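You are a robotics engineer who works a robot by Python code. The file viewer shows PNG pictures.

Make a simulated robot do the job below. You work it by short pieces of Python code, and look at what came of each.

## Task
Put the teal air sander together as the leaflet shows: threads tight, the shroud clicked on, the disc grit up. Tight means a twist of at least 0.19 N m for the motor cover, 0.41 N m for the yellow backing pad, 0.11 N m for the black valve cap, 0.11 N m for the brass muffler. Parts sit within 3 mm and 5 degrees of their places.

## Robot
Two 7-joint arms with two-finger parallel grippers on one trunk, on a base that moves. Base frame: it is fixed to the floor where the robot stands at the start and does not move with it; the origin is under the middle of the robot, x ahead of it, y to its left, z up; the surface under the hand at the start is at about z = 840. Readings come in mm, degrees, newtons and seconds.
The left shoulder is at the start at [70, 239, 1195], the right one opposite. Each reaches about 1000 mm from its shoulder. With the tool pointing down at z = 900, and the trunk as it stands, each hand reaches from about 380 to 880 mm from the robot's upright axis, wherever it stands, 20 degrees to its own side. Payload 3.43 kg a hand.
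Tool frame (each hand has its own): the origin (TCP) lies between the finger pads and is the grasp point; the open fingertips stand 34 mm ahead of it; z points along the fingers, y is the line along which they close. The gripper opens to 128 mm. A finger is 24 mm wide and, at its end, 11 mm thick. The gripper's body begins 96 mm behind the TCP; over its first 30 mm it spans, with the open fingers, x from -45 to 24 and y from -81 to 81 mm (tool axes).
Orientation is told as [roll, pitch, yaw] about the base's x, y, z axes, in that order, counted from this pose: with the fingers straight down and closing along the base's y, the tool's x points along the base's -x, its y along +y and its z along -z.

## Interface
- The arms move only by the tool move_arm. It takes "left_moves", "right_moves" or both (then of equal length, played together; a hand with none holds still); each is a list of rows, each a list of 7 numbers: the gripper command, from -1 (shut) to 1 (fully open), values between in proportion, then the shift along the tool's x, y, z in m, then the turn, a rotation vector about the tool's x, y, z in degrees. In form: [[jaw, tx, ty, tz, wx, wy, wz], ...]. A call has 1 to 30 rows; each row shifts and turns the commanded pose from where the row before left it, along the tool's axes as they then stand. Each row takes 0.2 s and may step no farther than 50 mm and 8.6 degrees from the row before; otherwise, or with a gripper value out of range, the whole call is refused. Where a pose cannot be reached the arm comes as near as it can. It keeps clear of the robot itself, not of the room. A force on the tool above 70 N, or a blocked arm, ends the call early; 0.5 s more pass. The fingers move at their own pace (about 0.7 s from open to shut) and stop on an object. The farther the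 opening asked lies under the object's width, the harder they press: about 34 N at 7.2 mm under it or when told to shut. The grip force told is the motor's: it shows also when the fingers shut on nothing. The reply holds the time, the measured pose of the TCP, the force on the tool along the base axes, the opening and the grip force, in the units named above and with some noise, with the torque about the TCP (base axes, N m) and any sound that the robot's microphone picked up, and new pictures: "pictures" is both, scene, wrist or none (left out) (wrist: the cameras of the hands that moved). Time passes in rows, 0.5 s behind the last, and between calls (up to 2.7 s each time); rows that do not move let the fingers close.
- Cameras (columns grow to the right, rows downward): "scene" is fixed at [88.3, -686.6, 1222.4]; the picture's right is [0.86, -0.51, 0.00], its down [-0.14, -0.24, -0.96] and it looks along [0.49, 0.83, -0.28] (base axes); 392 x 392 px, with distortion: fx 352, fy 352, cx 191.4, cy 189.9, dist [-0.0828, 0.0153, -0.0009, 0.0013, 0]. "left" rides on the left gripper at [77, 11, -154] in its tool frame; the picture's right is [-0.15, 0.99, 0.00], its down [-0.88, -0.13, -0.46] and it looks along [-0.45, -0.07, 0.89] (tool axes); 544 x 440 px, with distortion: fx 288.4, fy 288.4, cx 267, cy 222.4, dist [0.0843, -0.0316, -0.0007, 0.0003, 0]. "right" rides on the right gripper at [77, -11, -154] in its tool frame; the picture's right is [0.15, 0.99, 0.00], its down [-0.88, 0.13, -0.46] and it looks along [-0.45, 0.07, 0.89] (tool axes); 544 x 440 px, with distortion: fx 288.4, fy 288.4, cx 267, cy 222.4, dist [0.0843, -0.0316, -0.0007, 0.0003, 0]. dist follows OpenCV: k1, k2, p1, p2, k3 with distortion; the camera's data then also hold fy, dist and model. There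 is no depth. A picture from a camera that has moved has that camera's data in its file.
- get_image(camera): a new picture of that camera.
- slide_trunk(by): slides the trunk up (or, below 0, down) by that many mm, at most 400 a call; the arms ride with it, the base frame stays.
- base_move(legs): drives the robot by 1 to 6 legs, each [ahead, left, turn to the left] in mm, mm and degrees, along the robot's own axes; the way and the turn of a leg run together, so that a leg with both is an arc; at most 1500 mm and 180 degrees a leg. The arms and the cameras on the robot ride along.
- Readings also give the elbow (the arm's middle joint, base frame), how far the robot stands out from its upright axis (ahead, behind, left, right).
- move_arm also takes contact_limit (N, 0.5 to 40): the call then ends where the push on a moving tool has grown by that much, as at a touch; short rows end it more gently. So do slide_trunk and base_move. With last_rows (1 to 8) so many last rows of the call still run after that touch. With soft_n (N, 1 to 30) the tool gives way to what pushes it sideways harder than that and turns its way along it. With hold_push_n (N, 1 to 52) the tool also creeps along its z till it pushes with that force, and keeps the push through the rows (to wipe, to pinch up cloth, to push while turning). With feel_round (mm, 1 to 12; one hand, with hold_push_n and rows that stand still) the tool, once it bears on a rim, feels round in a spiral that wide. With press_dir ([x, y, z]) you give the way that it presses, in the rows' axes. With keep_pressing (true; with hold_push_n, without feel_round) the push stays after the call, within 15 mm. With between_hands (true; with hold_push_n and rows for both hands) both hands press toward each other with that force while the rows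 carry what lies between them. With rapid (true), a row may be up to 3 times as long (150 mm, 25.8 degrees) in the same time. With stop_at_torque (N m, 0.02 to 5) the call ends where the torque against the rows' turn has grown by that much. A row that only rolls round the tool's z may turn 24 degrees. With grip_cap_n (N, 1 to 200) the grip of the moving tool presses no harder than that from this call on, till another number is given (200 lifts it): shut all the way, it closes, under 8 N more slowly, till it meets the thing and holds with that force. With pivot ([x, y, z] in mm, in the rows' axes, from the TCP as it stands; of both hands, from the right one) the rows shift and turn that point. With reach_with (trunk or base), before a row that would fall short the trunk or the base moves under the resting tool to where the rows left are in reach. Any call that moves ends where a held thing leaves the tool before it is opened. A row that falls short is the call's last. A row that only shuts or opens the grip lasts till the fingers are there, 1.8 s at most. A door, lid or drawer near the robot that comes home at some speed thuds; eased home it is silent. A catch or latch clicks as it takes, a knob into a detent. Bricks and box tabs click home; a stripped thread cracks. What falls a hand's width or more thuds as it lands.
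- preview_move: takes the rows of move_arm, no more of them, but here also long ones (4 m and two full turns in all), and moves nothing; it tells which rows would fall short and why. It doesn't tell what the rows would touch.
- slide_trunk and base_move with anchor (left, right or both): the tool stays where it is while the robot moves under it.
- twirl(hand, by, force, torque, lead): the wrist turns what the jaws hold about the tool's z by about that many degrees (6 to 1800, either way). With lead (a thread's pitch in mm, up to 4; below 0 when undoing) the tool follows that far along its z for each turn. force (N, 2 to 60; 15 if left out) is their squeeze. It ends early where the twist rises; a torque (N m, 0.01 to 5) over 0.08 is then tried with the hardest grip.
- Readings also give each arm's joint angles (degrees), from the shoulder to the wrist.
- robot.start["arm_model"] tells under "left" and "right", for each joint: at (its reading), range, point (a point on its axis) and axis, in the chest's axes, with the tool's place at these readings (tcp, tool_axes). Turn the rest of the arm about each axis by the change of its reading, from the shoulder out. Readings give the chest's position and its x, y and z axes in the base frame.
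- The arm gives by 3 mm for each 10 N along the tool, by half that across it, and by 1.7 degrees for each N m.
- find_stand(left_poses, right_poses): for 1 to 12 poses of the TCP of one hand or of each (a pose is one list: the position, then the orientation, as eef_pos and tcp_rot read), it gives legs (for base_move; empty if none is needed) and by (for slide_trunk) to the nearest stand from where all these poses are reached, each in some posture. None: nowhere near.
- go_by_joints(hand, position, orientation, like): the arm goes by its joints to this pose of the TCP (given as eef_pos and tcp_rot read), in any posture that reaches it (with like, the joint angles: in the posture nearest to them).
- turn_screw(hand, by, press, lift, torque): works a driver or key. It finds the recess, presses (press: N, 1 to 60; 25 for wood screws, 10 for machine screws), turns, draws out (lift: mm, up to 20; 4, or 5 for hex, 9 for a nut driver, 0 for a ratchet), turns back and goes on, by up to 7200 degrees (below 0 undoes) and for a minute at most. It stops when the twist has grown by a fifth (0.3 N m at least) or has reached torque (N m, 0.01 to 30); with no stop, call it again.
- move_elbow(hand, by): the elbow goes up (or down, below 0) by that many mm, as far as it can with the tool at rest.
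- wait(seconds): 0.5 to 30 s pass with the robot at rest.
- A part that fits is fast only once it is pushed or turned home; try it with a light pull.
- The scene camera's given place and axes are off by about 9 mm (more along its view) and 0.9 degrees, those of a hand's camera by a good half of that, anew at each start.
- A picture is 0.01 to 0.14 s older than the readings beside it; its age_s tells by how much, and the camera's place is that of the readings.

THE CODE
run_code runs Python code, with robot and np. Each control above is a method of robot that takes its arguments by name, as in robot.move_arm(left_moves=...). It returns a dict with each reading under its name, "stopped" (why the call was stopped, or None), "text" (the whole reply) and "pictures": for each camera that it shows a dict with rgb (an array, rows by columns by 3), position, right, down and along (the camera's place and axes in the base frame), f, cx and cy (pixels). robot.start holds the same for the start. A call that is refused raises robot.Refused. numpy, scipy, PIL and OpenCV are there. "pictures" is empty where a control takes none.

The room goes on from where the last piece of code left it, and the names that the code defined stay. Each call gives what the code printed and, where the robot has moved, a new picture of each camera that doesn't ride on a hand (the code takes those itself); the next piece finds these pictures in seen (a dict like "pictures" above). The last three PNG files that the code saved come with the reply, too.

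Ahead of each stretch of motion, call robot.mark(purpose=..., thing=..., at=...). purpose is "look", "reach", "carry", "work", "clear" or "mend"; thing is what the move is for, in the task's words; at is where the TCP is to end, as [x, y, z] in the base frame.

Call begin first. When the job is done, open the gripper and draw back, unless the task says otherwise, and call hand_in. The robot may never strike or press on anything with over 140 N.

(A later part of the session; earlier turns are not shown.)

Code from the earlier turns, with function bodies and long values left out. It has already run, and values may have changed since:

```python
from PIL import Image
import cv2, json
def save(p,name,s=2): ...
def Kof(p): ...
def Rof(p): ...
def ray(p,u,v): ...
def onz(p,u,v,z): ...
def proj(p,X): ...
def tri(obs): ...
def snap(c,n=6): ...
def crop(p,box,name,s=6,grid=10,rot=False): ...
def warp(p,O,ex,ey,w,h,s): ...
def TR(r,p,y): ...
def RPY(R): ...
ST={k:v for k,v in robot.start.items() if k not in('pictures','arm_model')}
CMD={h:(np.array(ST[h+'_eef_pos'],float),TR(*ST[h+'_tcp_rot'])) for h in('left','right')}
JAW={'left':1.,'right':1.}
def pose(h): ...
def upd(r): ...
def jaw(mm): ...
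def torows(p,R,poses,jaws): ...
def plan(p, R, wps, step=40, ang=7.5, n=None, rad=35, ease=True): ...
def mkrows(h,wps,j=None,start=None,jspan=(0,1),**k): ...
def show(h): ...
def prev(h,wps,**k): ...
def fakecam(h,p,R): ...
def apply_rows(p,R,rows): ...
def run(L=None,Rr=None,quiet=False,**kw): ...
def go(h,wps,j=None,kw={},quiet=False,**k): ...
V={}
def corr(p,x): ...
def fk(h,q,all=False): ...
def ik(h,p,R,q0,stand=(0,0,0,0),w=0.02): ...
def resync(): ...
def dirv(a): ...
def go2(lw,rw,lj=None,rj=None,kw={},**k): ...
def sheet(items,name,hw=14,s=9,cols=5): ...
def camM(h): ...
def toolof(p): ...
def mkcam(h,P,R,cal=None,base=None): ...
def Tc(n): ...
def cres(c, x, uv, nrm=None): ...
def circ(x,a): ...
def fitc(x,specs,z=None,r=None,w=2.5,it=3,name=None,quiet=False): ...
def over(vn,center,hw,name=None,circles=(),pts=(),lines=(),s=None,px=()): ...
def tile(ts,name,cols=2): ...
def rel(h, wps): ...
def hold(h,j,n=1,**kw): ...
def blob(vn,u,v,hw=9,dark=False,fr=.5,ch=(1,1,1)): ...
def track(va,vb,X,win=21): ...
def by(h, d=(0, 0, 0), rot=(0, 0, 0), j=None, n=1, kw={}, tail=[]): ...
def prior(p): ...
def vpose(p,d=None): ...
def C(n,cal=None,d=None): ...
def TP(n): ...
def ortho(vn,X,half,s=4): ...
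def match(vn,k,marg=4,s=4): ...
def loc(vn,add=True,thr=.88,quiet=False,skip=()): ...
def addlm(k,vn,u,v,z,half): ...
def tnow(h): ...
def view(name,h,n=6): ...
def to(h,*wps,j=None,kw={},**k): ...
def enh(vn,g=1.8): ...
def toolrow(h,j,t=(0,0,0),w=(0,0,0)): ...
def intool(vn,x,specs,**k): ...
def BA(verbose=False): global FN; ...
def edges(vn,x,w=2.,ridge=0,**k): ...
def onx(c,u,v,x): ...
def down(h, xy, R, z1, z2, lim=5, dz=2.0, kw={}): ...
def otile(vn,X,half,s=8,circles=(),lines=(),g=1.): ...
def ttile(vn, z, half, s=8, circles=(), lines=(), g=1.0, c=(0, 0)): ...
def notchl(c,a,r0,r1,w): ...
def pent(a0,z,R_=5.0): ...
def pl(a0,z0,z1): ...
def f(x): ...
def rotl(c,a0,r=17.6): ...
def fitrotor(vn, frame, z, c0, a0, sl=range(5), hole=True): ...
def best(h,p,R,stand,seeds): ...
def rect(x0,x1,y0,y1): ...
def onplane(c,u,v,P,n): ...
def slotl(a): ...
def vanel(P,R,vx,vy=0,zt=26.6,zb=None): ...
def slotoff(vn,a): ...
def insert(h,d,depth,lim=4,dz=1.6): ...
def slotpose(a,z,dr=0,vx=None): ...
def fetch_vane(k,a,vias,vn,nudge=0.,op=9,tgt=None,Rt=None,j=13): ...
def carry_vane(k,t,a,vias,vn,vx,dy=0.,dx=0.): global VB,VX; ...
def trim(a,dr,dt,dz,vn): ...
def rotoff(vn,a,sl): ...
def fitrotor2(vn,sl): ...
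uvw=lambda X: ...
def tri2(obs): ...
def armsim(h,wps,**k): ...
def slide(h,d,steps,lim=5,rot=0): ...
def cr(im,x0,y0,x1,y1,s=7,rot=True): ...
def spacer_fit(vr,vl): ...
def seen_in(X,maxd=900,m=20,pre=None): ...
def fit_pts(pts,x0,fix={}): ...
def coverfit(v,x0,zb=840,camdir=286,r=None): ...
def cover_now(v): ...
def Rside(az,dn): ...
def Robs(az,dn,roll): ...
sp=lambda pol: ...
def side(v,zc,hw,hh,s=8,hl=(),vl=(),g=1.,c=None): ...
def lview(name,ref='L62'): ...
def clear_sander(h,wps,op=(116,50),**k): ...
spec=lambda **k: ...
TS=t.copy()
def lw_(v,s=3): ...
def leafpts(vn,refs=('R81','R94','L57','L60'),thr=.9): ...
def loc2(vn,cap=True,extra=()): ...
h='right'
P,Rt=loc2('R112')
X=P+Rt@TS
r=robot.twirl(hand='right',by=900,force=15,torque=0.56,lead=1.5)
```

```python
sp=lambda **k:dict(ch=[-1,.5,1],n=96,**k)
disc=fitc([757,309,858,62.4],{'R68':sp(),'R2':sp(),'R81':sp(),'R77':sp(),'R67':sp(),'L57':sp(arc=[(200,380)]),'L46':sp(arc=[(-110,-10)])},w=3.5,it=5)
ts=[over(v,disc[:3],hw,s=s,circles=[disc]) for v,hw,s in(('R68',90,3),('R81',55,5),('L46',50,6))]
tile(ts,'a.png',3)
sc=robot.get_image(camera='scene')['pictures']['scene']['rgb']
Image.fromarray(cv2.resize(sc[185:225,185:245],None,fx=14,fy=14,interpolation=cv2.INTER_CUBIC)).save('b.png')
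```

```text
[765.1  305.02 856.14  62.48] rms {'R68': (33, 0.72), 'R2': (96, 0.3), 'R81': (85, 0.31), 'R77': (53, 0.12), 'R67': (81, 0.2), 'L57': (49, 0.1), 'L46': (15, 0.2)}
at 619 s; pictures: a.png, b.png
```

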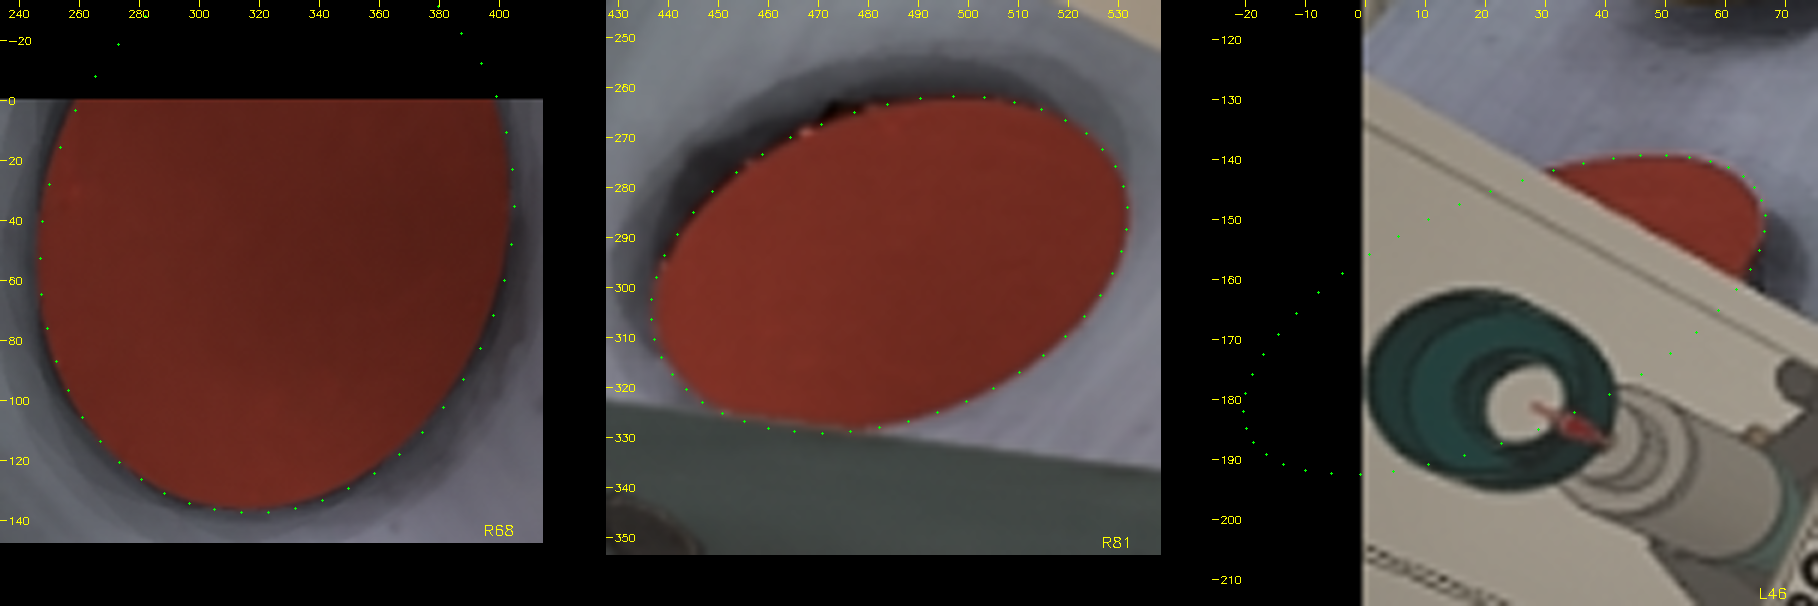

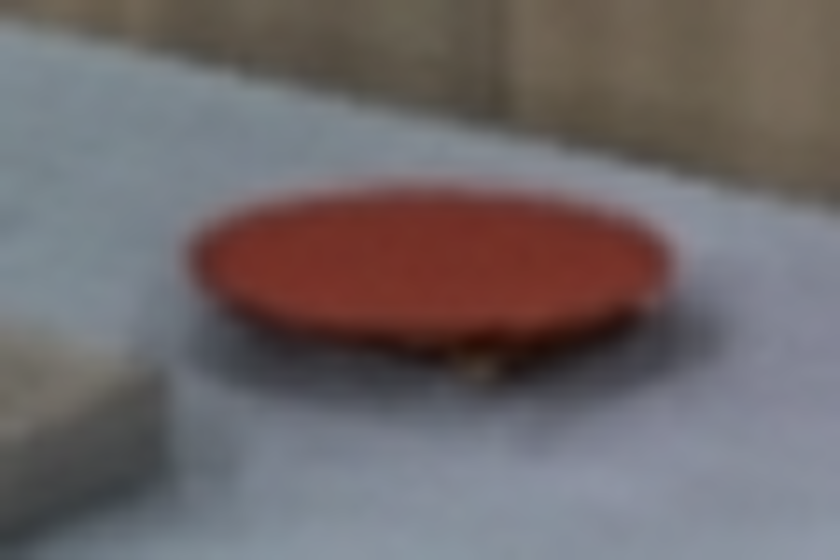

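```python
P,Rt=loc2('R114'); x,t=intool('R114',[393,353.7,1011,62.4],spec(arc=[(-70,50),(110,230)]),r=62.4,w=2.5,it=4); print('pad',x,t); PAD=x.copy()
Re=TR(0,0,-14)
wps=[([P[0],P[1],1068],Re),([590,265,1035],Re),([760,300,935],Re),([765.1,305,899],Re)]
armsim('right',wps,rad=12); clear_sander('right',wps[:2],op=(128,128),rad=12)
txt=robot.preview_move(right_moves=mkrows('right',wps,rad=12))['text']; print(txt)
```

```text
R114 n 21 26 d [ 0.06  0.53 -0.63 -0.12  0.08 -0.06] res [0.18 0.11] [[0.87, 0.09], [0.06, -0.06], [0.36, -0.1], [-0.25, -0.17], [-0.57, 0.07]] pose [ 392.59  353.8  1036.  ] [  0.63   0.42 -13.99]
pad [ 393.92  354.29 1011.01   62.4 ] [-1.36  0.52 24.99]
[ 393.  353. 1057.] [  77.    4. -110.  130. -113.   83.  -22.] 0.0 [ 644.  132. 1348.] forearm axis to leaflet 304 hand to leaflet 190 max u 554
[ 416.  343. 1064.] [  79.    8. -109.  130. -112.   82.  -26.] 0.0 [ 652.  109. 1361.] forearm axis to leaflet 304 hand to leaflet 173 max u 574
[ 450.  328. 1058.] [  79.   13. -110.  128. -112.   80.  -31.] 0.0 [ 659.   72. 1367.] forearm axis to leaflet 289 hand to leaflet 143 max u 603
[ 484.  313. 1053.] [  80.   17. -110.  127. -112.   77.  -38.] 0.0 [ 663.   38. 1373.] forearm axis to leaflet 269 hand to leaflet 116 max u 631
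[ 518.  297. 1047.] [  81.   21. -111.  124. -111.   75.  -44.] 0.0 [ 664.    8. 1380.] forearm axis to leaflet 253 hand to leaflet 95 max u 659
[ 552.  282. 1041.] [  82.   25. -112.  121. -110.   73.  -50.] 0.0 [ 663.  -18. 1386.] forearm axis to leaflet 242 hand to leaflet 85 max u 688
[ 586.  268. 1035.] [  82.   28. -112.  118. -109.   71.  -57.] 0.0 [ 661.  -39. 1391.] forearm axis to leaflet 235 hand to leaflet 90 max u 716
[ 618.  271. 1019.] [  81.   28. -112.  111. -107.   69.  -63.] 0.0 [ 660.  -39. 1384.] forearm axis to leaflet 215 hand to leaflet 73 max u 748
[ 649.  277. 1000.] [  80.   26. -112.  104. -106.   67.  -68.] 0.0 [ 659.  -31. 1374.] forearm axis to leaflet 195 hand to leaflet 58 max u 780
[681. 284. 981.] [  79.   25. -112.   97. -104.   65.  -74.] 0.0 [ 659.  -20. 1365.] forearm axis to leaflet 181 hand to leaflet 65 max u 813
[713. 290. 963.] [  77.   23. -112.   88. -102.   64.  -81.] 0.0 [ 658.   -5. 1354.] forearm axis to leaflet 174 hand to leaflet 80 max u 845
[745. 297. 944.] [  75.   20. -111.   79. -100.   63.  -87.] 0.0 [ 655.   13. 1340.] forearm axis to leaflet 175 hand to leaflet 69 max u 877
[763. 303. 916.] [  72.   18. -110.   71.  -99.   61.  -93.] 0.0 [ 649.   32. 1319.] forearm axis to leaflet 172 hand to leaflet 71 max u 896
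[765. 305. 899.] [  71.   16. -110.   68.  -99.   60.  -94.] 0.0 [ 644.   40. 1307.] forearm axis to leaflet 168 hand to leaflet 73 max u 899
[ 393.  353. 1056.] -14 body 158 fingers 37
[ 414.  344. 1064.] -14 body 166 fingers 44
[ 446.  330. 1059.] -14 body 163 fingers 42
[ 479.  315. 1054.] -14 body 163 fingers 53
[ 511.  301. 1048.] -14 body 165 fingers 75
[ 543.  286. 1043.] -14 body 175 fingers 104
[ 575.  272. 1037.] -14 body 189 fingers 136
[ 590.  265. 1035.] -14 body 190 fingers 151
every row is in reach
at 619 s; pictures: scene
```

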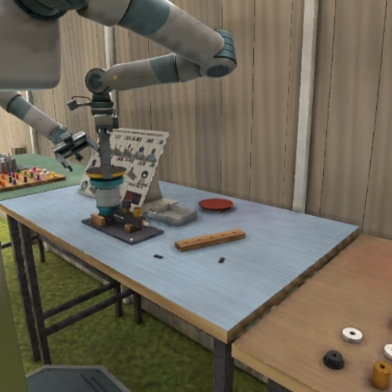

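```python
wps=[([P[0]+.5,P[1]+.3,1072],Re),([600,255,1040],Re),([760,298,935],Re),([765.1,305,899],Re)]
robot.mark(purpose='reach',thing='sanding disc',at=[765.1,305,886.5])
to('right',*wps,rad=12)
view('R115','right'); lview('L79'); P,Rt=TP('R115'); print(P,RPY(Rt))
x,t=intool('R115',[*disc[:3],62.5],sp(),r=62.5,w=3,it=4); print(x,t)
x2,t2=intool('R115',[*disc[:3],62.5],sp(),z=856.1,w=3,it=4); print(x2,t2)
Image.fromarray(cv2.resize(V['R115']['rgb'],None,fx=2,fy=2,interpolation=cv2.INTER_CUBIC)).save('a.png')
Image.fromarray(side('L79',985,82,50,s=7,g=1.4,vl=(0,))).save('b.png')
```

```text
["right joints allow a turn about the tool's z of: [270.0, -70.0]"]
right pos [765.1 304.8 898.7] rot [  0.2  -0.1 -13.9] F [0.3, -0.3, 0.6] T [-0.02, 0.02, -0.03] open 127.8 grip 0.0 q [71.6, 17.2, -110.6, 68.5, -98.6, 59.4, -94.3] stop None
   miss [-0.5  -0.1   0.13]
[764.6  304.9  899.13] [  0.21  -0.09 -13.92]
[765.26 305.88 855.38  62.5 ] [-0.33  0.95 43.75]
[764.99 305.88 856.1   62.27] [-0.07  0.89 43.03]
at 622 s; pictures: scene, a.png, b.png
```

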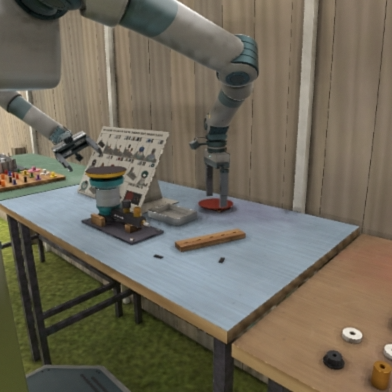

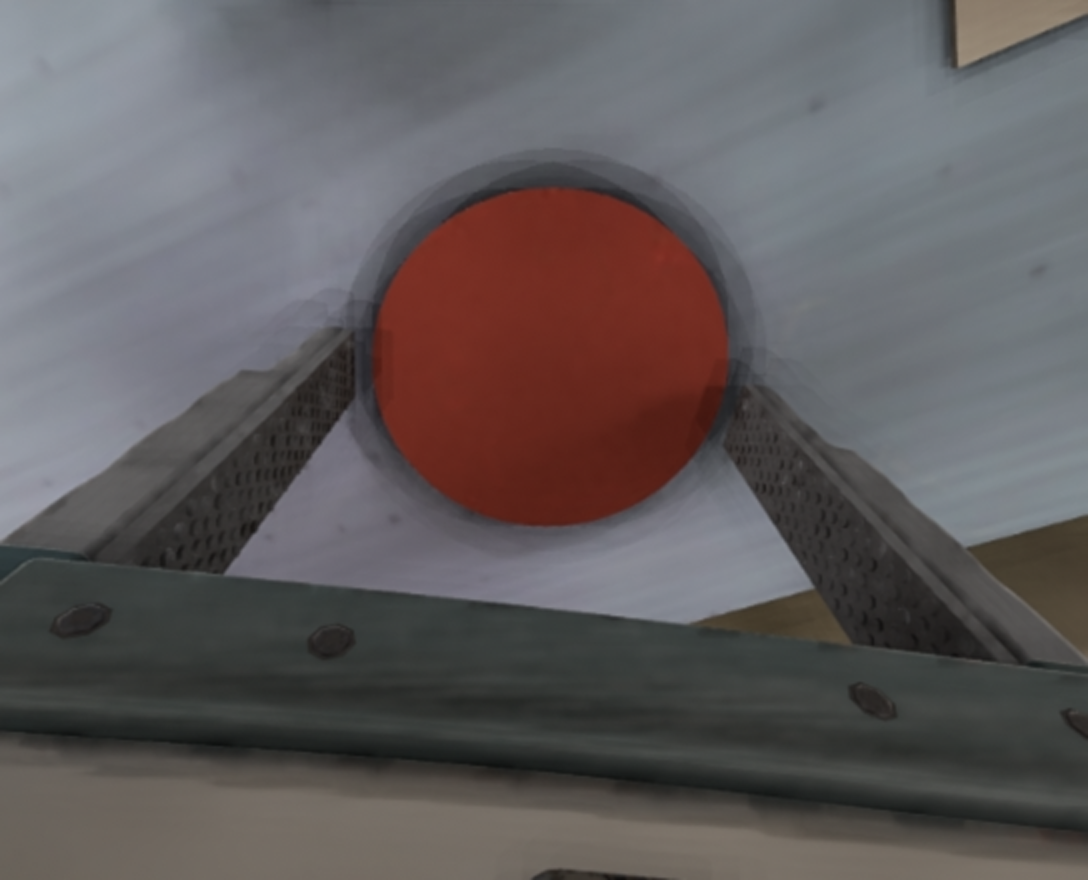

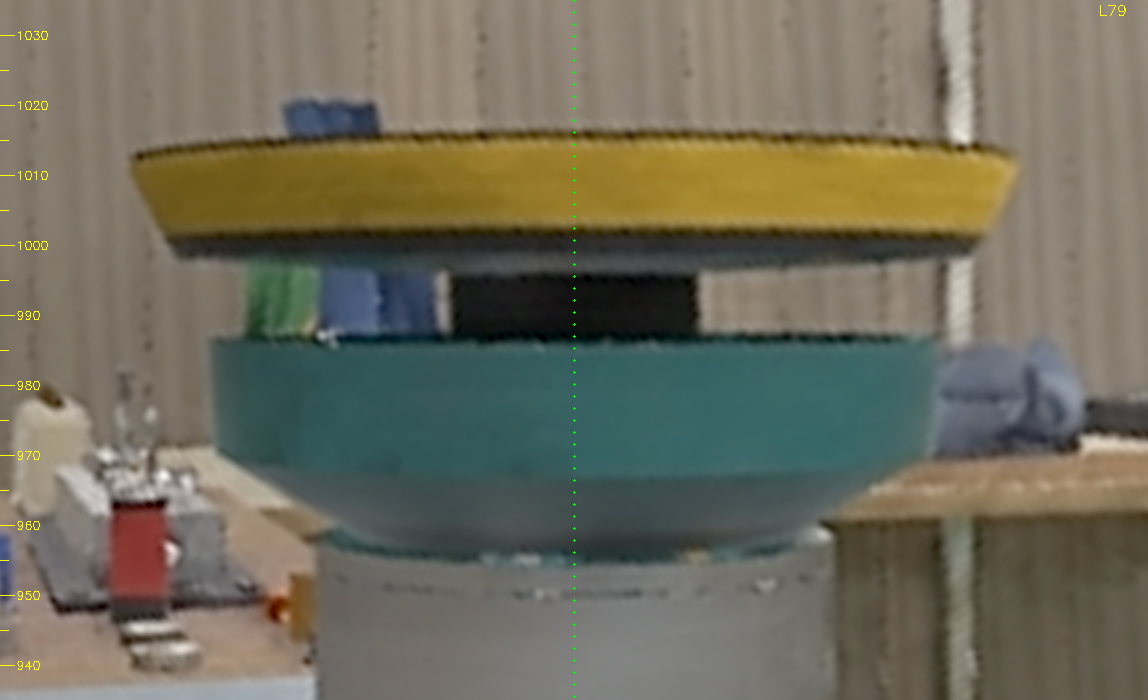

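```python
d=Rt@np.array([-0.25,0.9,0]); d[2]=-6
by('right',d,kw=dict(contact_limit=3))
view('R116','right'); P,Rt=TP('R116'); print(P,RPY(Rt))
x,t=intool('R116',[*disc[:3],62.4],sp(),r=62.4,w=3,it=4); print(x,t)
```

```text
right pos [765.3 306.5 892.3] rot [  0.3  -0.1 -14. ] F [-0.2, 0.5, -1.0] T [0.01, 0.04, 0.0] open 127.8 grip 0.1 q [71.0, 16.7, -110.6, 67.4, -98.6, 59.1, -94.7] stop None
   err [-0.27  1.99 -1.1 ]
    ["right joints allow a turn about the tool's z of: [270.0, -70.0]"]
[765.22 306.85 892.65] [  0.32  -0.13 -13.93]
[765.04 306.02 855.01  62.4 ] [ 0.06 -1.06 37.64]
at 623 s; pictures: scene
```

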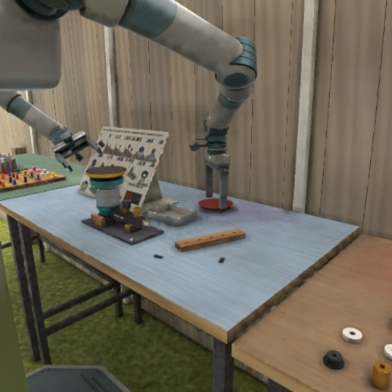

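```python
d=Rt@np.array([0,-0.9,0]); d[2]=0
slide('right',d,[1.5]*5,lim=2.5)
view('R117','right'); P,Rt=TP('R117'); print(P,RPY(Rt))
x,t=intool('R117',[*disc[:3],62.4],sp(arc=[(-85,57),(95,237)]),r=62.4,w=3,it=4); print(x,t)
t1=ttile('R117',t[2],75,s=6,circles=[[t[0],t[1],x[3]]],lines=[[[-12,-64.1],[12,-64.1]],[[-12,63.9],[12,63.9]]],g=1.6)
Image.fromarray(t1).save('a.png')
```

```text
right pos [766.1 304.  886. ] rot [  0.2  -0.1 -13.9] F [-0.2, 0.1, 0.5] T [0.04, 0.05, 0.0] open 127.8 grip 0.1 q [70.3, 16.5, -110.7, 66.3, -98.7, 58.5, -95.3] stop None
   err [0.75 0.36 0.1 ]
    ["right joints allow a turn about the tool's z of: [270.0, -70.0]"]
[765.63 304.13 885.54] [  0.19  -0.13 -13.87]
[765.42 305.01 855.86  62.4 ] [ 0.49  0.7  29.69]
at 625 s; pictures: scene, a.png
```

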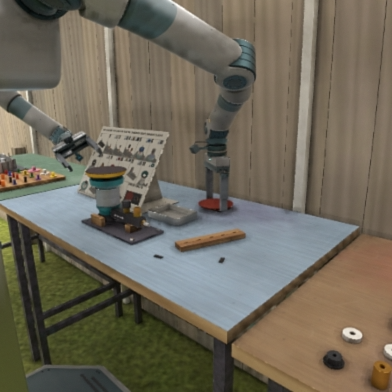

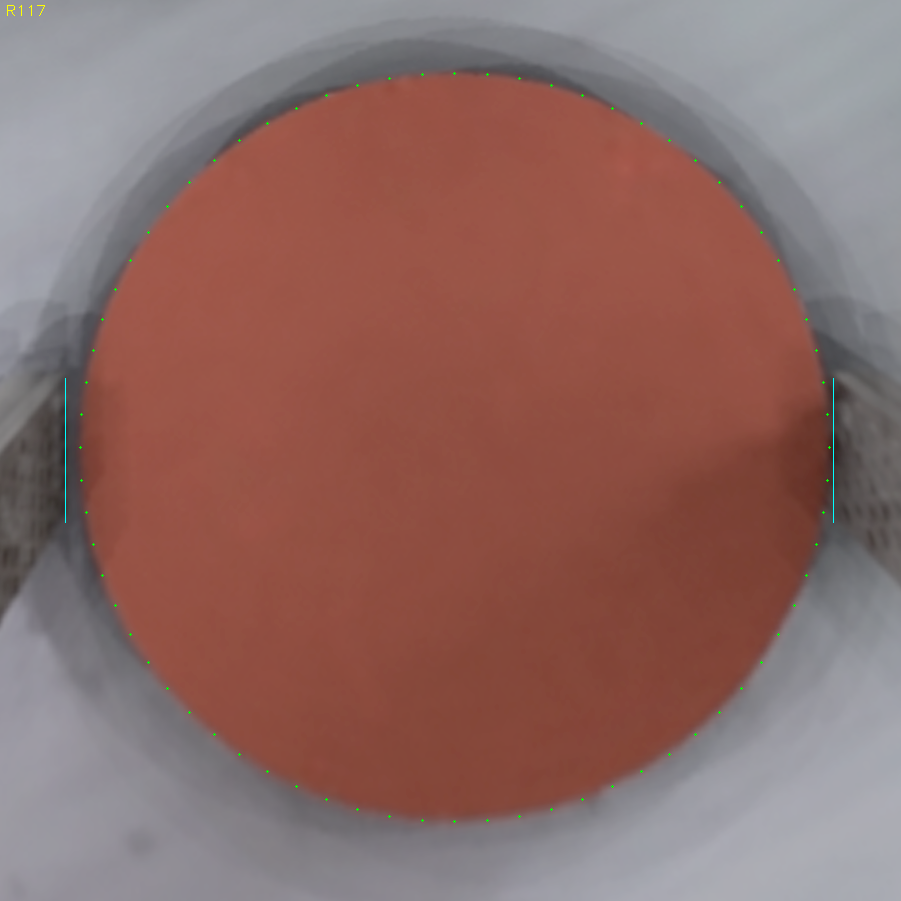

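```python
hold('right',-1,grip_cap_n=10)
view('R118','right'); P,Rt=TP('R118'); print(P,RPY(Rt))
x,t=intool('R118',[*disc[:3],62.4],sp(arc=[(-85,57),(95,237)]),r=62.4,w=3,it=4); print(x,t); TS=t.copy()
t1=ttile('R118',t[2],75,s=6,circles=[[t[0],t[1],x[3]]],g=1.6)
Image.fromarray(t1).save('a.png')
off=Re@np.array([TS[0],TS[1],0]); PC=np.array([393.1,353.8])
wps=[([762,300,925],Re),([600,250,1050],Re),([400,350,1075],Re),([PC[0]-off[0],PC[1]-off[1],1056],Re)]
armsim('right',wps,rad=25,step=35); prev('right',wps,rad=25,step=35)
```

```text
right pos [765.  305.1 884.5] rot [  0.1   0.  -13.9] F [-0.2, 0.1, 0.1] T [0.0, 0.01, 0.01] open 123.3 grip 9.2 q [70.3, 16.2, -110.6, 66.0, -98.6, 58.7, -95.4] stop None
   err [-0.35  1.46 -1.4 ]
    ["right joints allow a turn about the tool's z of: [270.0, -70.0]"]
[765.21 305.35 884.44] [  0.09  -0.05 -13.89]
[765.36 305.32 855.03  62.4 ] [-0.13 -0.04 29.41]
[764. 302. 904.] [  72.   17. -111.   69.  -99.   60.  -93.] 0.0 [ 646.   35. 1312.] forearm axis to leaflet 171 hand to leaflet 74 max u 897
[752. 297. 932.] [  74.   19. -111.   76.  -99.   62.  -89.] 0.0 [ 653.   19. 1332.] forearm axis to leaflet 175 hand to leaflet 70 max u 885
[728. 289. 952.] [  76.   22. -111.   84. -101.   63.  -84.] 0.0 [ 656.   -0. 1347.] forearm axis to leaflet 176 hand to leaflet 76 max u 859
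[702. 282. 971.] [  78.   24. -112.   92. -103.   64.  -78.] 0.0 [ 658.  -17. 1359.] forearm axis to leaflet 182 hand to leaflet 83 max u 832
[677. 274. 991.] [  80.   26. -112.   99. -104.   66.  -73.] 0.0 [ 659.  -31. 1373.] forearm axis to leaflet 194 hand to leaflet 70 max u 805
[ 651.  266. 1010.] [  81.   28. -112.  106. -105.   67.  -69.] 0.0 [ 659.  -43. 1384.] forearm axis to leaflet 211 hand to leaflet 71 max u 779
[ 626.  258. 1030.] [  83.   30. -112.  112. -106.   69.  -64.] 0.0 [ 659.  -53. 1394.] forearm axis to leaflet 231 hand to leaflet 85 max u 752
[ 600.  254. 1047.] [  84.   30. -112.  118. -107.   71.  -59.] 0.0 [ 659.  -57. 1402.] forearm axis to leaflet 249 hand to leaflet 104 max u 726
[ 571.  264. 1054.] [  84.   28. -112.  121. -108.   72.  -54.] 0.0 [ 662.  -42. 1401.] forearm axis to leaflet 254 hand to leaflet 101 max u 701
[ 542.  279. 1057.] [  83.   25. -111.  124. -109.   74.  -48.] 0.0 [ 664.  -18. 1398.] forearm axis to leaflet 259 hand to leaflet 98 max u 677
[ 512.  294. 1061.] [  82.   21. -111.  126. -110.   76.  -43.] 0.0 [ 665.    7. 1390.] forearm axis to leaflet 267 hand to leaflet 107 max u 653
[ 483.  308. 1065.] [  81.   18. -110.  128. -110.   78.  -37.] 0.0 [ 665.   35. 1383.] forearm axis to leaflet 280 hand to leaflet 124 max u 629
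[ 454.  323. 1068.] [  80.   14. -109.  129. -111.   80.  -32.] 0.0 [ 661.   66. 1375.] forearm axis to leaflet 295 hand to leaflet 146 max u 605
[ 424.  338. 1072.] [  79.    9. -108.  130. -111.   82.  -27.] 0.0 [ 655.   98. 1366.] forearm axis to leaflet 308 hand to leaflet 170 max u 580
[ 398.  351. 1069.] [  78.    5. -108.  130. -112.   84.  -23.] 0.0 [ 647.  127. 1355.] forearm axis to leaflet 310 hand to leaflet 189 max u 559
[ 393.  354. 1056.] [  76.    4. -109.  129. -113.   84.  -23.] 0.0 [ 642.  131. 1343.] forearm axis to leaflet 302 hand to leaflet 189 max u 555
16 rows
every row is in reach
at 626 s; pictures: scene, a.png
```

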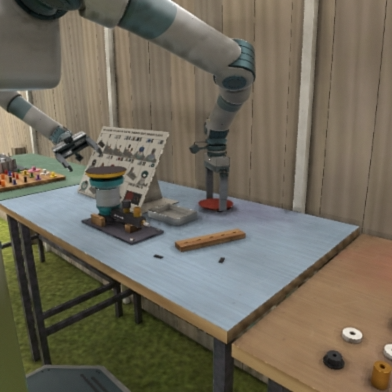

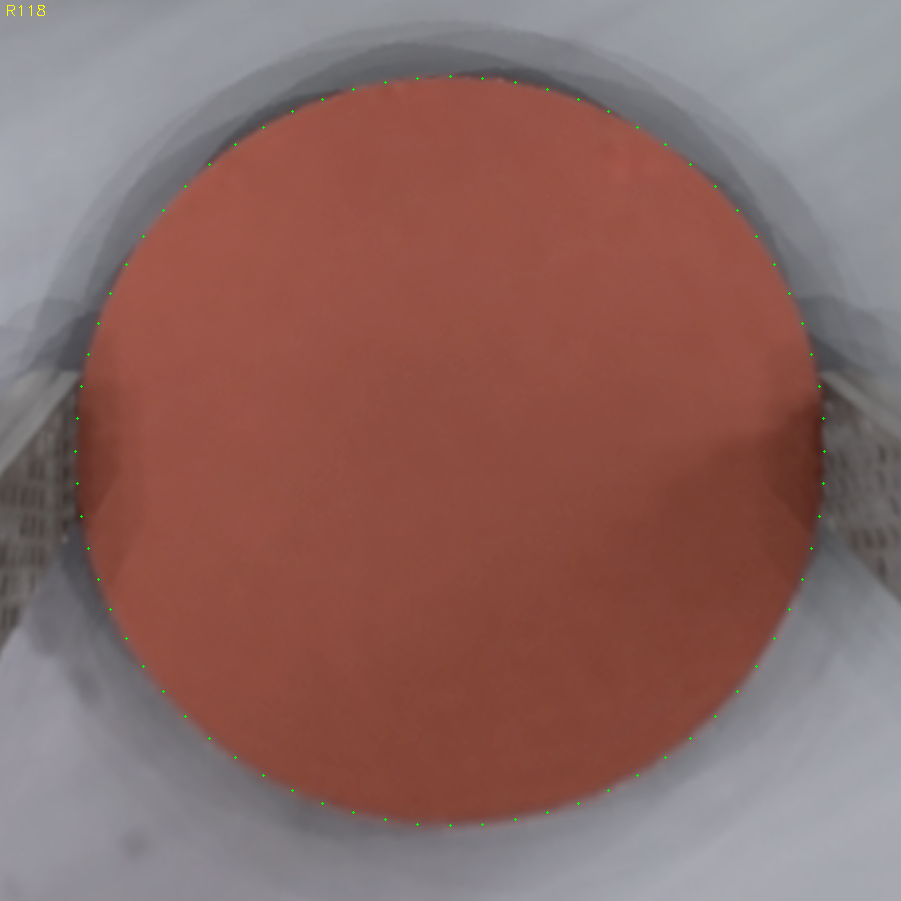

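```python
robot.mark(purpose='carry',thing='sanding disc',at=[393.1,353.8,1046])
to('right',([764,302,908],Re),step=12)
view('R119','right'); P,Rt=TP('R119'); X=P+Rt@TS
x,t=intool('R119',[*X,62.4],sp(arc=[(-85,57),(95,237)]),r=62.4,w=3,it=4); print(x,t)
t1=ttile('R119',TS[2],75,s=6,circles=[[TS[0],TS[1],62.4]],g=1.6)
Image.fromarray(t1).save('a.png')
```

```text
["right joints allow a turn about the tool's z of: [270.0, -70.0]"]
right pos [764.7 301.8 908.8] rot [  0.1  -0.1 -14. ] F [0.3, -0.2, -0.8] T [0.0, 0.03, 0.04] open 123.3 grip 9.5 q [72.4, 18.0, -110.5, 70.3, -98.7, 60.2, -93.4] stop None
   miss [ 0.29 -0.43  0.71]
[764.59 301.57 879.    62.4 ] [-0.25 -0.   29.71]
at 627 s; pictures: scene, a.png
```

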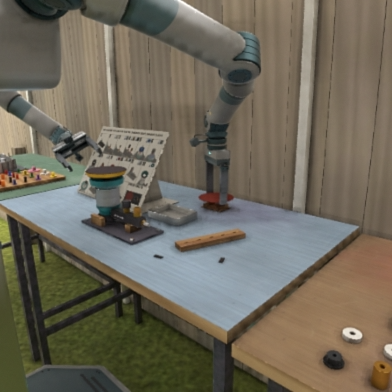

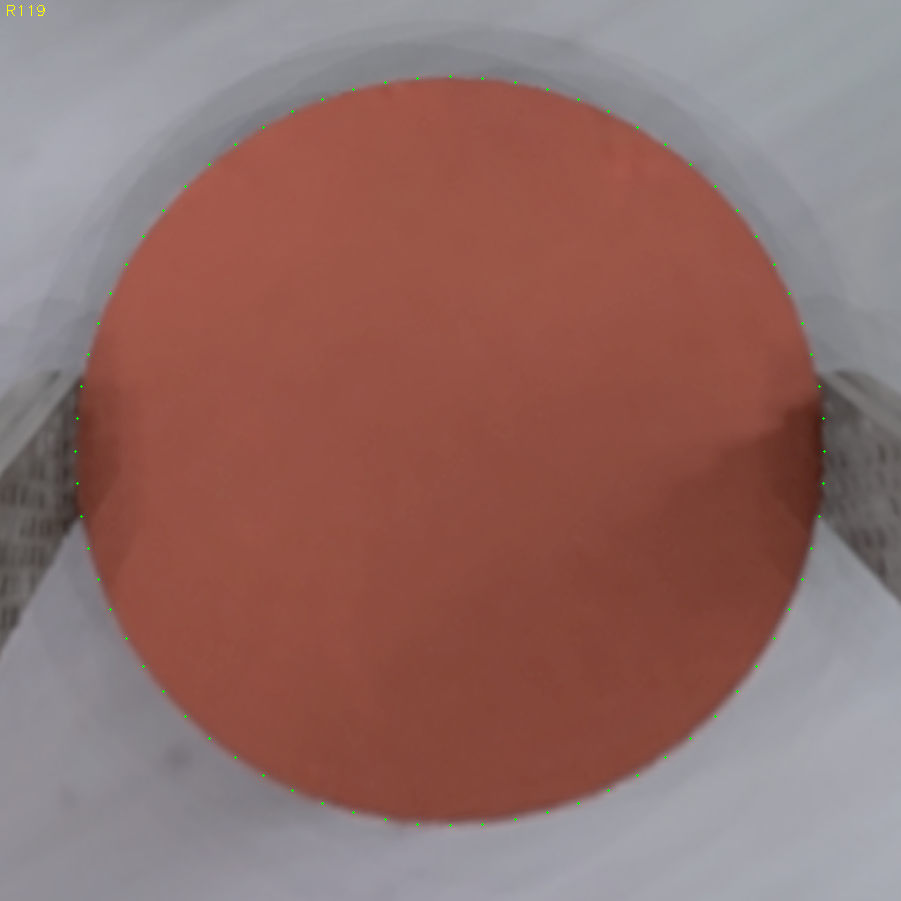

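```python
wps=[([752,296,935],Re),([600,250,1050],Re),([400,350,1075],Re),([PC[0]-off[0],PC[1]-off[1],1056],Re)]
to('right',*wps,rad=25,step=32)
view('R120','right'); lview('L80'); P,Rt=loc2('R120'); X=P+Rt@TS
x,t=intool('R120',[*X,62.4],sp(arc=[(-85,57),(95,237)]),r=62.4,w=3,it=4); print(x,t)
Image.fromarray(cv2.resize(V['R120']['rgb'],None,fx=2,fy=2,interpolation=cv2.INTER_CUBIC)).save('a.png')
Image.fromarray(side('L80',1015,82,30,s=9,g=1.4,vl=(0,),hl=(x[2],))).save('b.png')
```

```text
["right joints allow a turn about the tool's z of: [210.0, -180.0]"]
right pos [ 393.3  353.  1055.7] rot [  0.    0.2 -13.8] F [-0.7, -1.0, 0.3] T [-0.03, -0.01, 0.01] open 123.3 grip 9.0 q [77.5, 5.4, -110.1, 130.2, -113.5, 82.3, -22.5] stop None
   miss [ 0.38 -0.97  0.06]
R120 n 26 31 d [ 0.23  0.15  0.17 -0.11  0.04 -0.14] res [0.18 0.11] [[1.08, 0.03], [-0.67, -0.37], [0.42, 0.08], [-0.06, -0.16], [-0.32, 0.2]] pose [ 393.59  353.05 1056.23] [ -0.17   0.21 -14.03]
[ 393.39  352.82 1026.56   62.4 ] [ 0.03 -0.19 29.66]
at 631 s; pictures: scene, a.png, b.png
```

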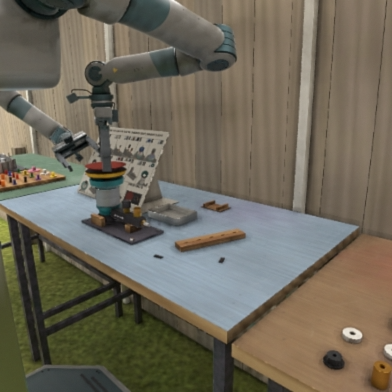

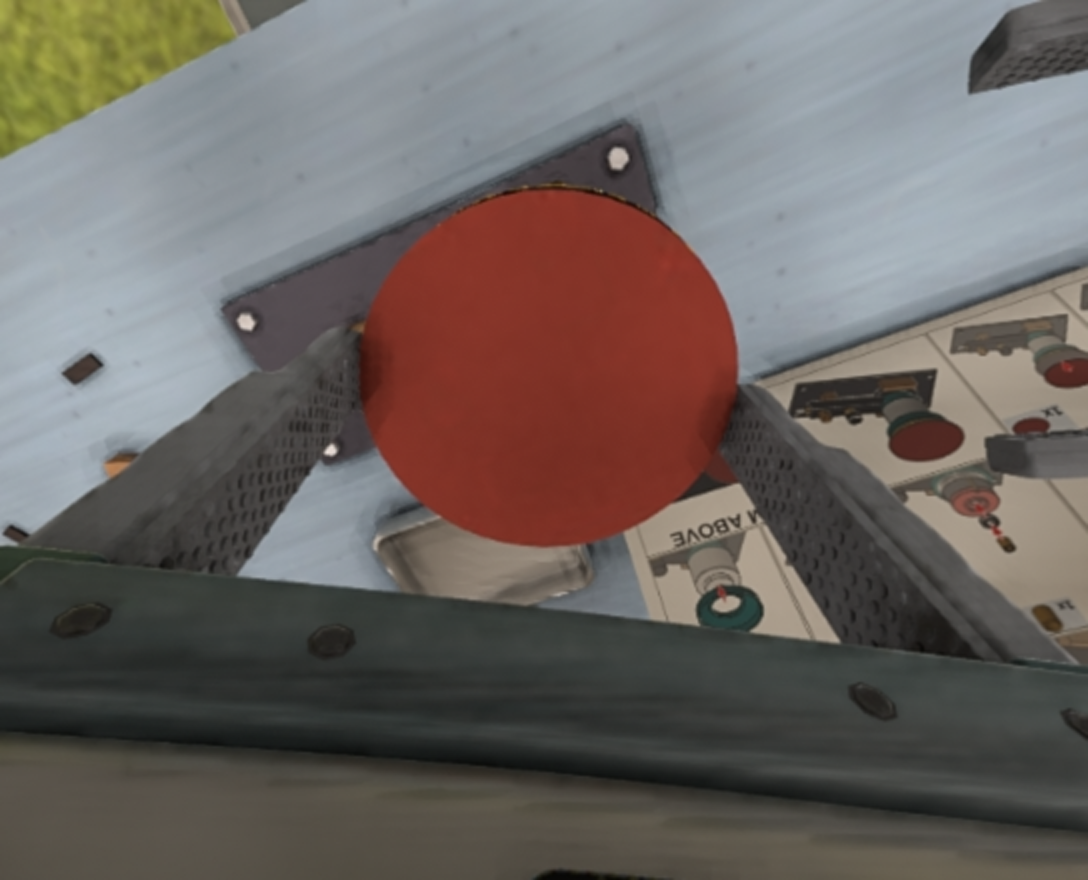

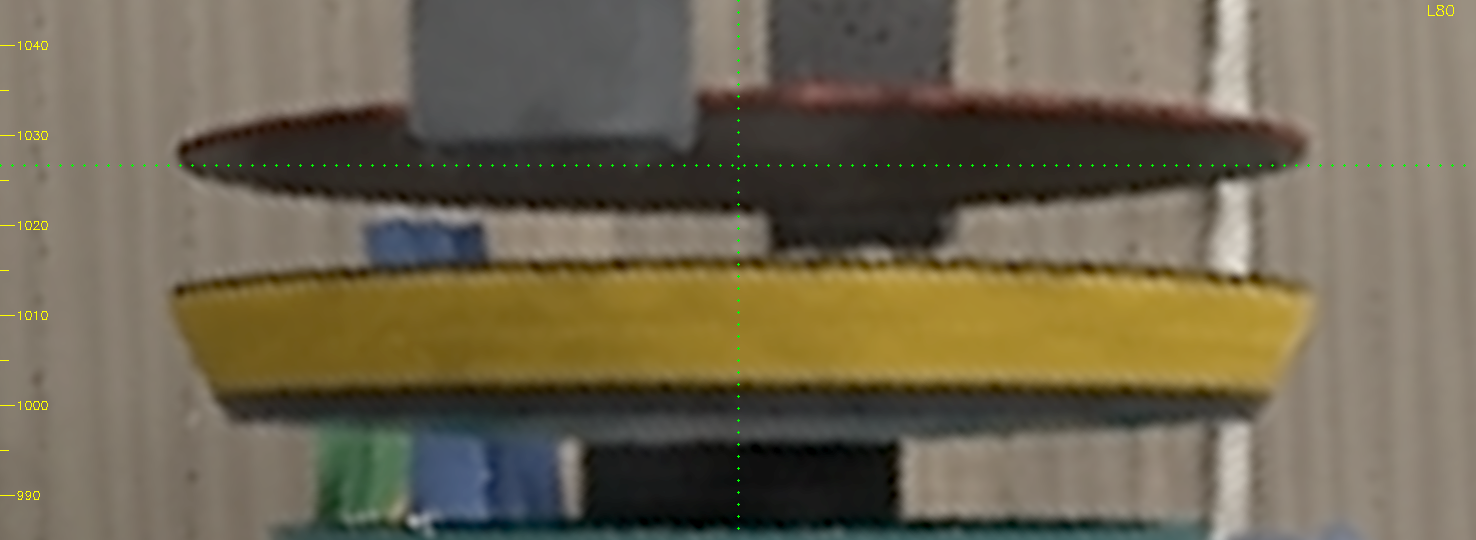

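```python
slide('right',[0,1.0,0],[2.0]*3+[1.2]*8,lim=3)
view('R121','right'); lview('L81'); P,Rt=loc2('R121'); X=P+Rt@TS
x,t=intool('R121',[*X,62.4],sp(arc=[(-85,57),(95,237)]),r=62.0,w=3,it=4); print(x,t)
Image.fromarray(side('L81',1012,82,24,s=10,g=1.4,vl=(0,))).save('b.png')
```

```text
right pos [ 393.1  354.5 1046.6] rot [ -0.3   0.1 -13.9] F [-0.4, -0.2, -0.3] T [-0.01, 0.02, 0.01] open 123.3 grip 9.0 q [77.4, 5.0, -111.2, 129.3, -114.0, 81.3, -22.6] stop stopped in row 10 (right hand): the force on the tool changed by as much as was asked; the commanded pose now lies on the row's line, as far along as the tool got
   err [0. 0. 0.]
    ["right joints allow a turn about the tool's z of: [210.0, -180.0]", "stopped in row 10 (right hand): the force on the tool changed by as much as was asked; the commanded pose now lies on the row's line, as far along as the tool got"]
R121 n 25 29 d [-0.57 -0.19  0.44  0.06 -0.15  0.01] res [0.15 0.14] [[-0.77, -0.67], [1.06, 0.27], [0.18, 0.06], [-0.12, 0.18]] pose [ 392.07  354.08 1046.66] [ -0.15   0.04 -13.89]
[ 391.66  353.85 1018.21   62.  ] [ 0.33 -0.25 28.45]
at 633 s; pictures: scene, b.png
```

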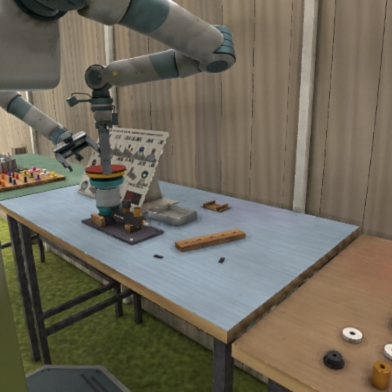

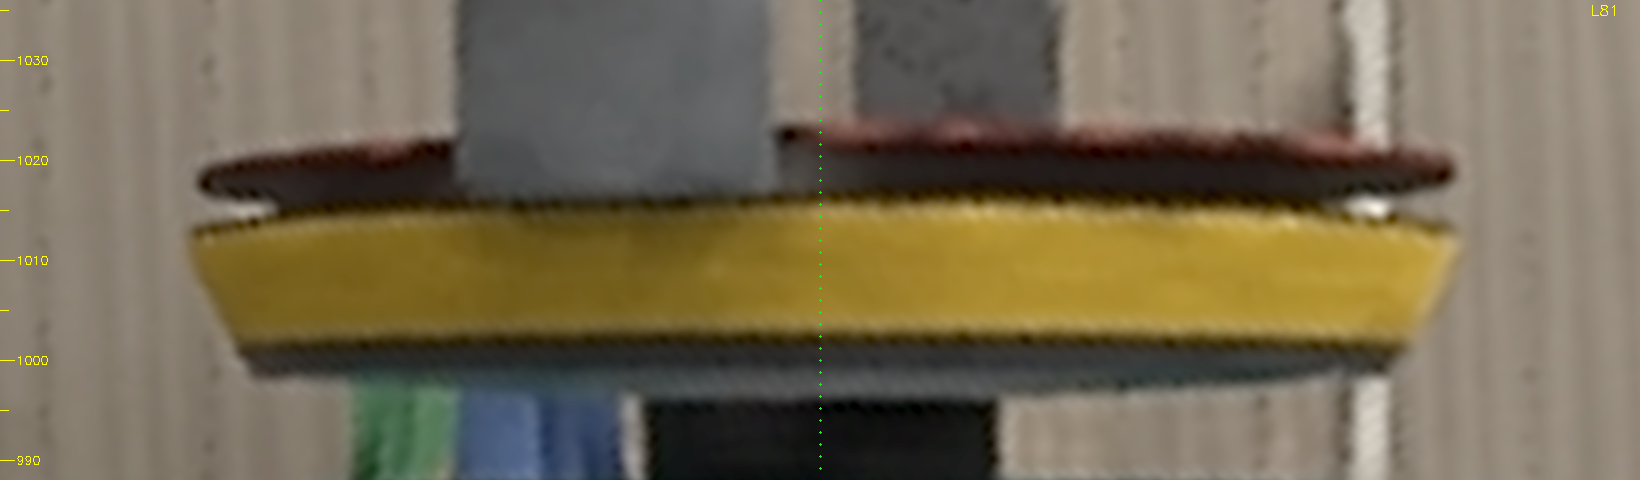

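```python
hold('right',1)
view('R122','right'); lview('L82'); P,Rt=loc2('R122')
x,t=intool('R122',[393,353.8,1013.5,62.0],sp(arc=[(-85,57),(95,237)]),r=62.0,w=3,it=4); print(x,t)
Image.fromarray(side('L82',1012,82,24,s=10,g=1.4,vl=(0,))).save('b.png')
Image.fromarray(cv2.resize(V['R122']['rgb'][70:300,150:400],None,fx=4,fy=4,interpolation=cv2.INTER_CUBIC)).save('a.png')
```

```text
right pos [ 391.6  354.5 1046.5] rot [  0.    0.3 -14. ] F [-0.2, 0.2, 0.3] T [-0.01, 0.02, -0.01] open 128.1 grip 0.1 q [77.3, 4.9, -111.3, 129.4, -114.4, 81.3, -22.4] stop None
   err [-1.5  0.  -0.1]
    ["right joints allow a turn about the tool's z of: [210.0, -180.0]"]
R122 n 24 29 d [ 0.43  0.75  0.02 -0.07 -0.07 -0.03] res [0.14 0.14] [[0.28, -0.67], [0.09, 0.03], [0.33, 0.33], [0.12, -0.25], [-0.49, 0.43]] pose [ 392.23  355.68 1046.01] [ -0.02   0.11 -14.  ]
[ 392.3   355.22 1013.76   62.  ] [-0.24 -0.41 32.25]
at 634 s; pictures: scene, b.png, a.png
```

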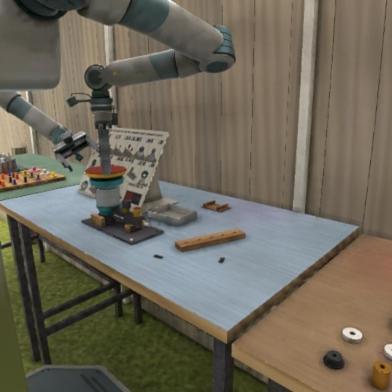

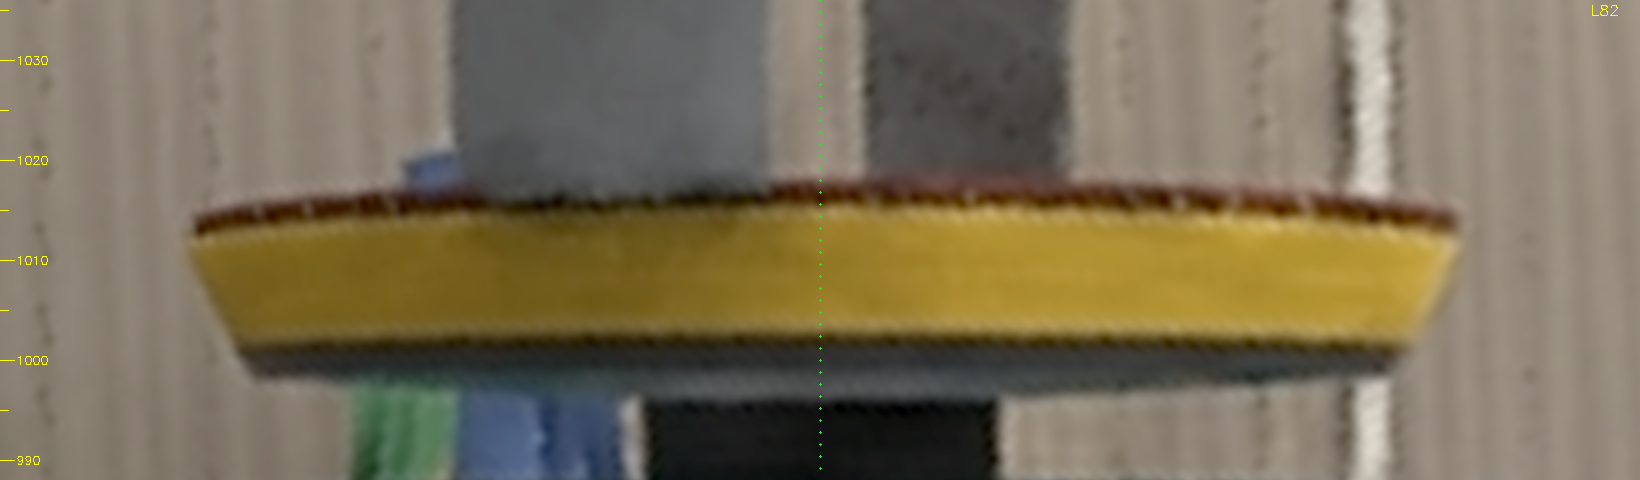

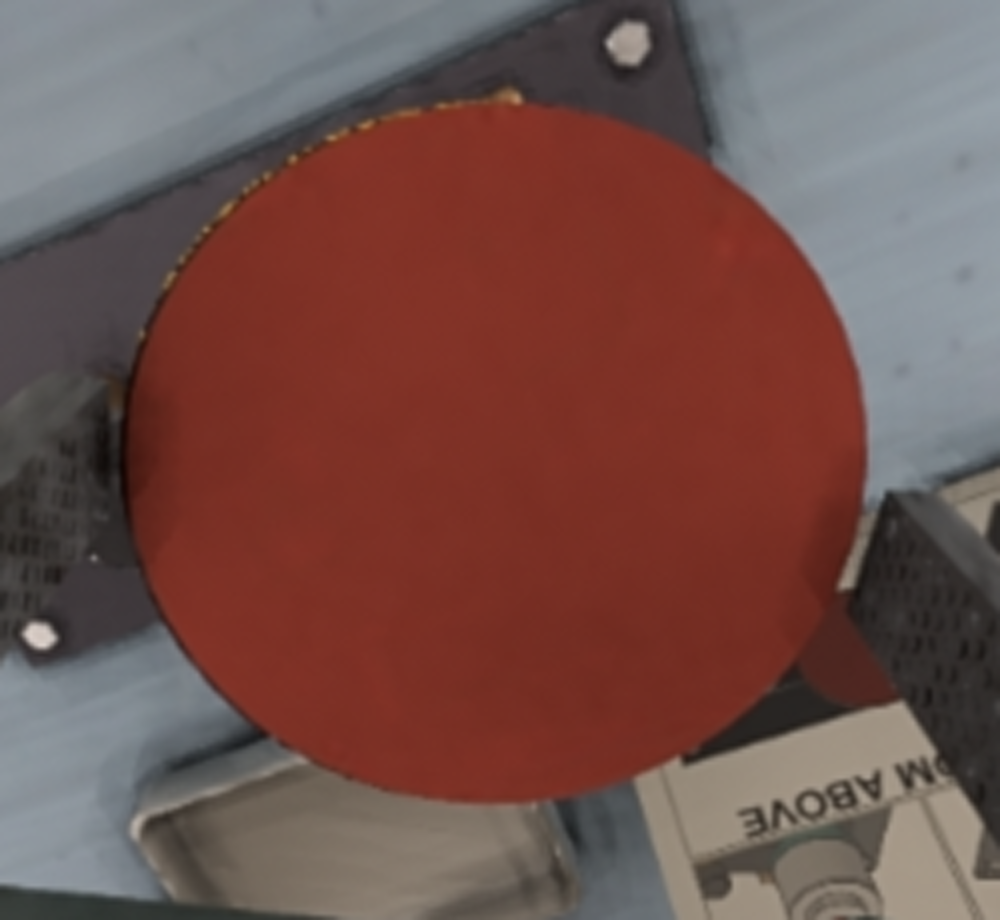

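```python
robot.mark(purpose='work',thing='sanding disc',at=[393,353.8,1048])
p,R_=CMD['right']; d=np.array([0.6,-1.0,0])
poses=[(p+[0,0,5],R_),(p+[0,0,10],R_),(p+d*.5+[0,0,12],R_),(p+d+[0,0,11],R_),(p+d+[0,0,8],R_),(p+d+[0,0,5],R_)]
run(Rr=torows(p,R_,poses,[1,1,jaw(105),jaw(80),jaw(64),jaw(64)]))
r=run(Rr=[toolrow('right',jaw(64))]*9,hold_push_n=15)
print([l for l in r['text'].split('\n') if 'right_mean' in l or 'heard' in l])
view('R123','right'); lview('L83')
Image.fromarray(side('L83',1012,82,24,s=10,g=1.4,vl=(0,))).save('b.png')
```

```text
right pos [ 392.3  354.4 1051.1] rot [ -0.1   0.3 -14. ] F [-0.6, -0.5, -0.1] T [0.01, 0.01, 0.04] open 105.3 grip 0.1 q [77.7, 5.1, -110.8, 129.8, -113.7, 81.6, -22.3] stop None
   err [-1.4  0.9 -0.5]
    ["right joints allow a turn about the tool's z of: [210.0, -180.0]"]
right pos [ 392.1  353.6 1046.8] rot [ -0.1  -0.1 -13.8] F [0.3, -0.2, 7.2] T [-0.3, 0.07, 0.05] open 80.4 grip 3.2 q [77.3, 4.9, -111.0, 129.5, -114.2, 81.7, -22.4] stop None
   err [0. 0. 0.]
    ["right joints allow a turn about the tool's z of: [210.0, -180.0]"]
['right_mean force: [0.42, -0.57, 13.31]']
at 639 s; pictures: scene, b.png
```

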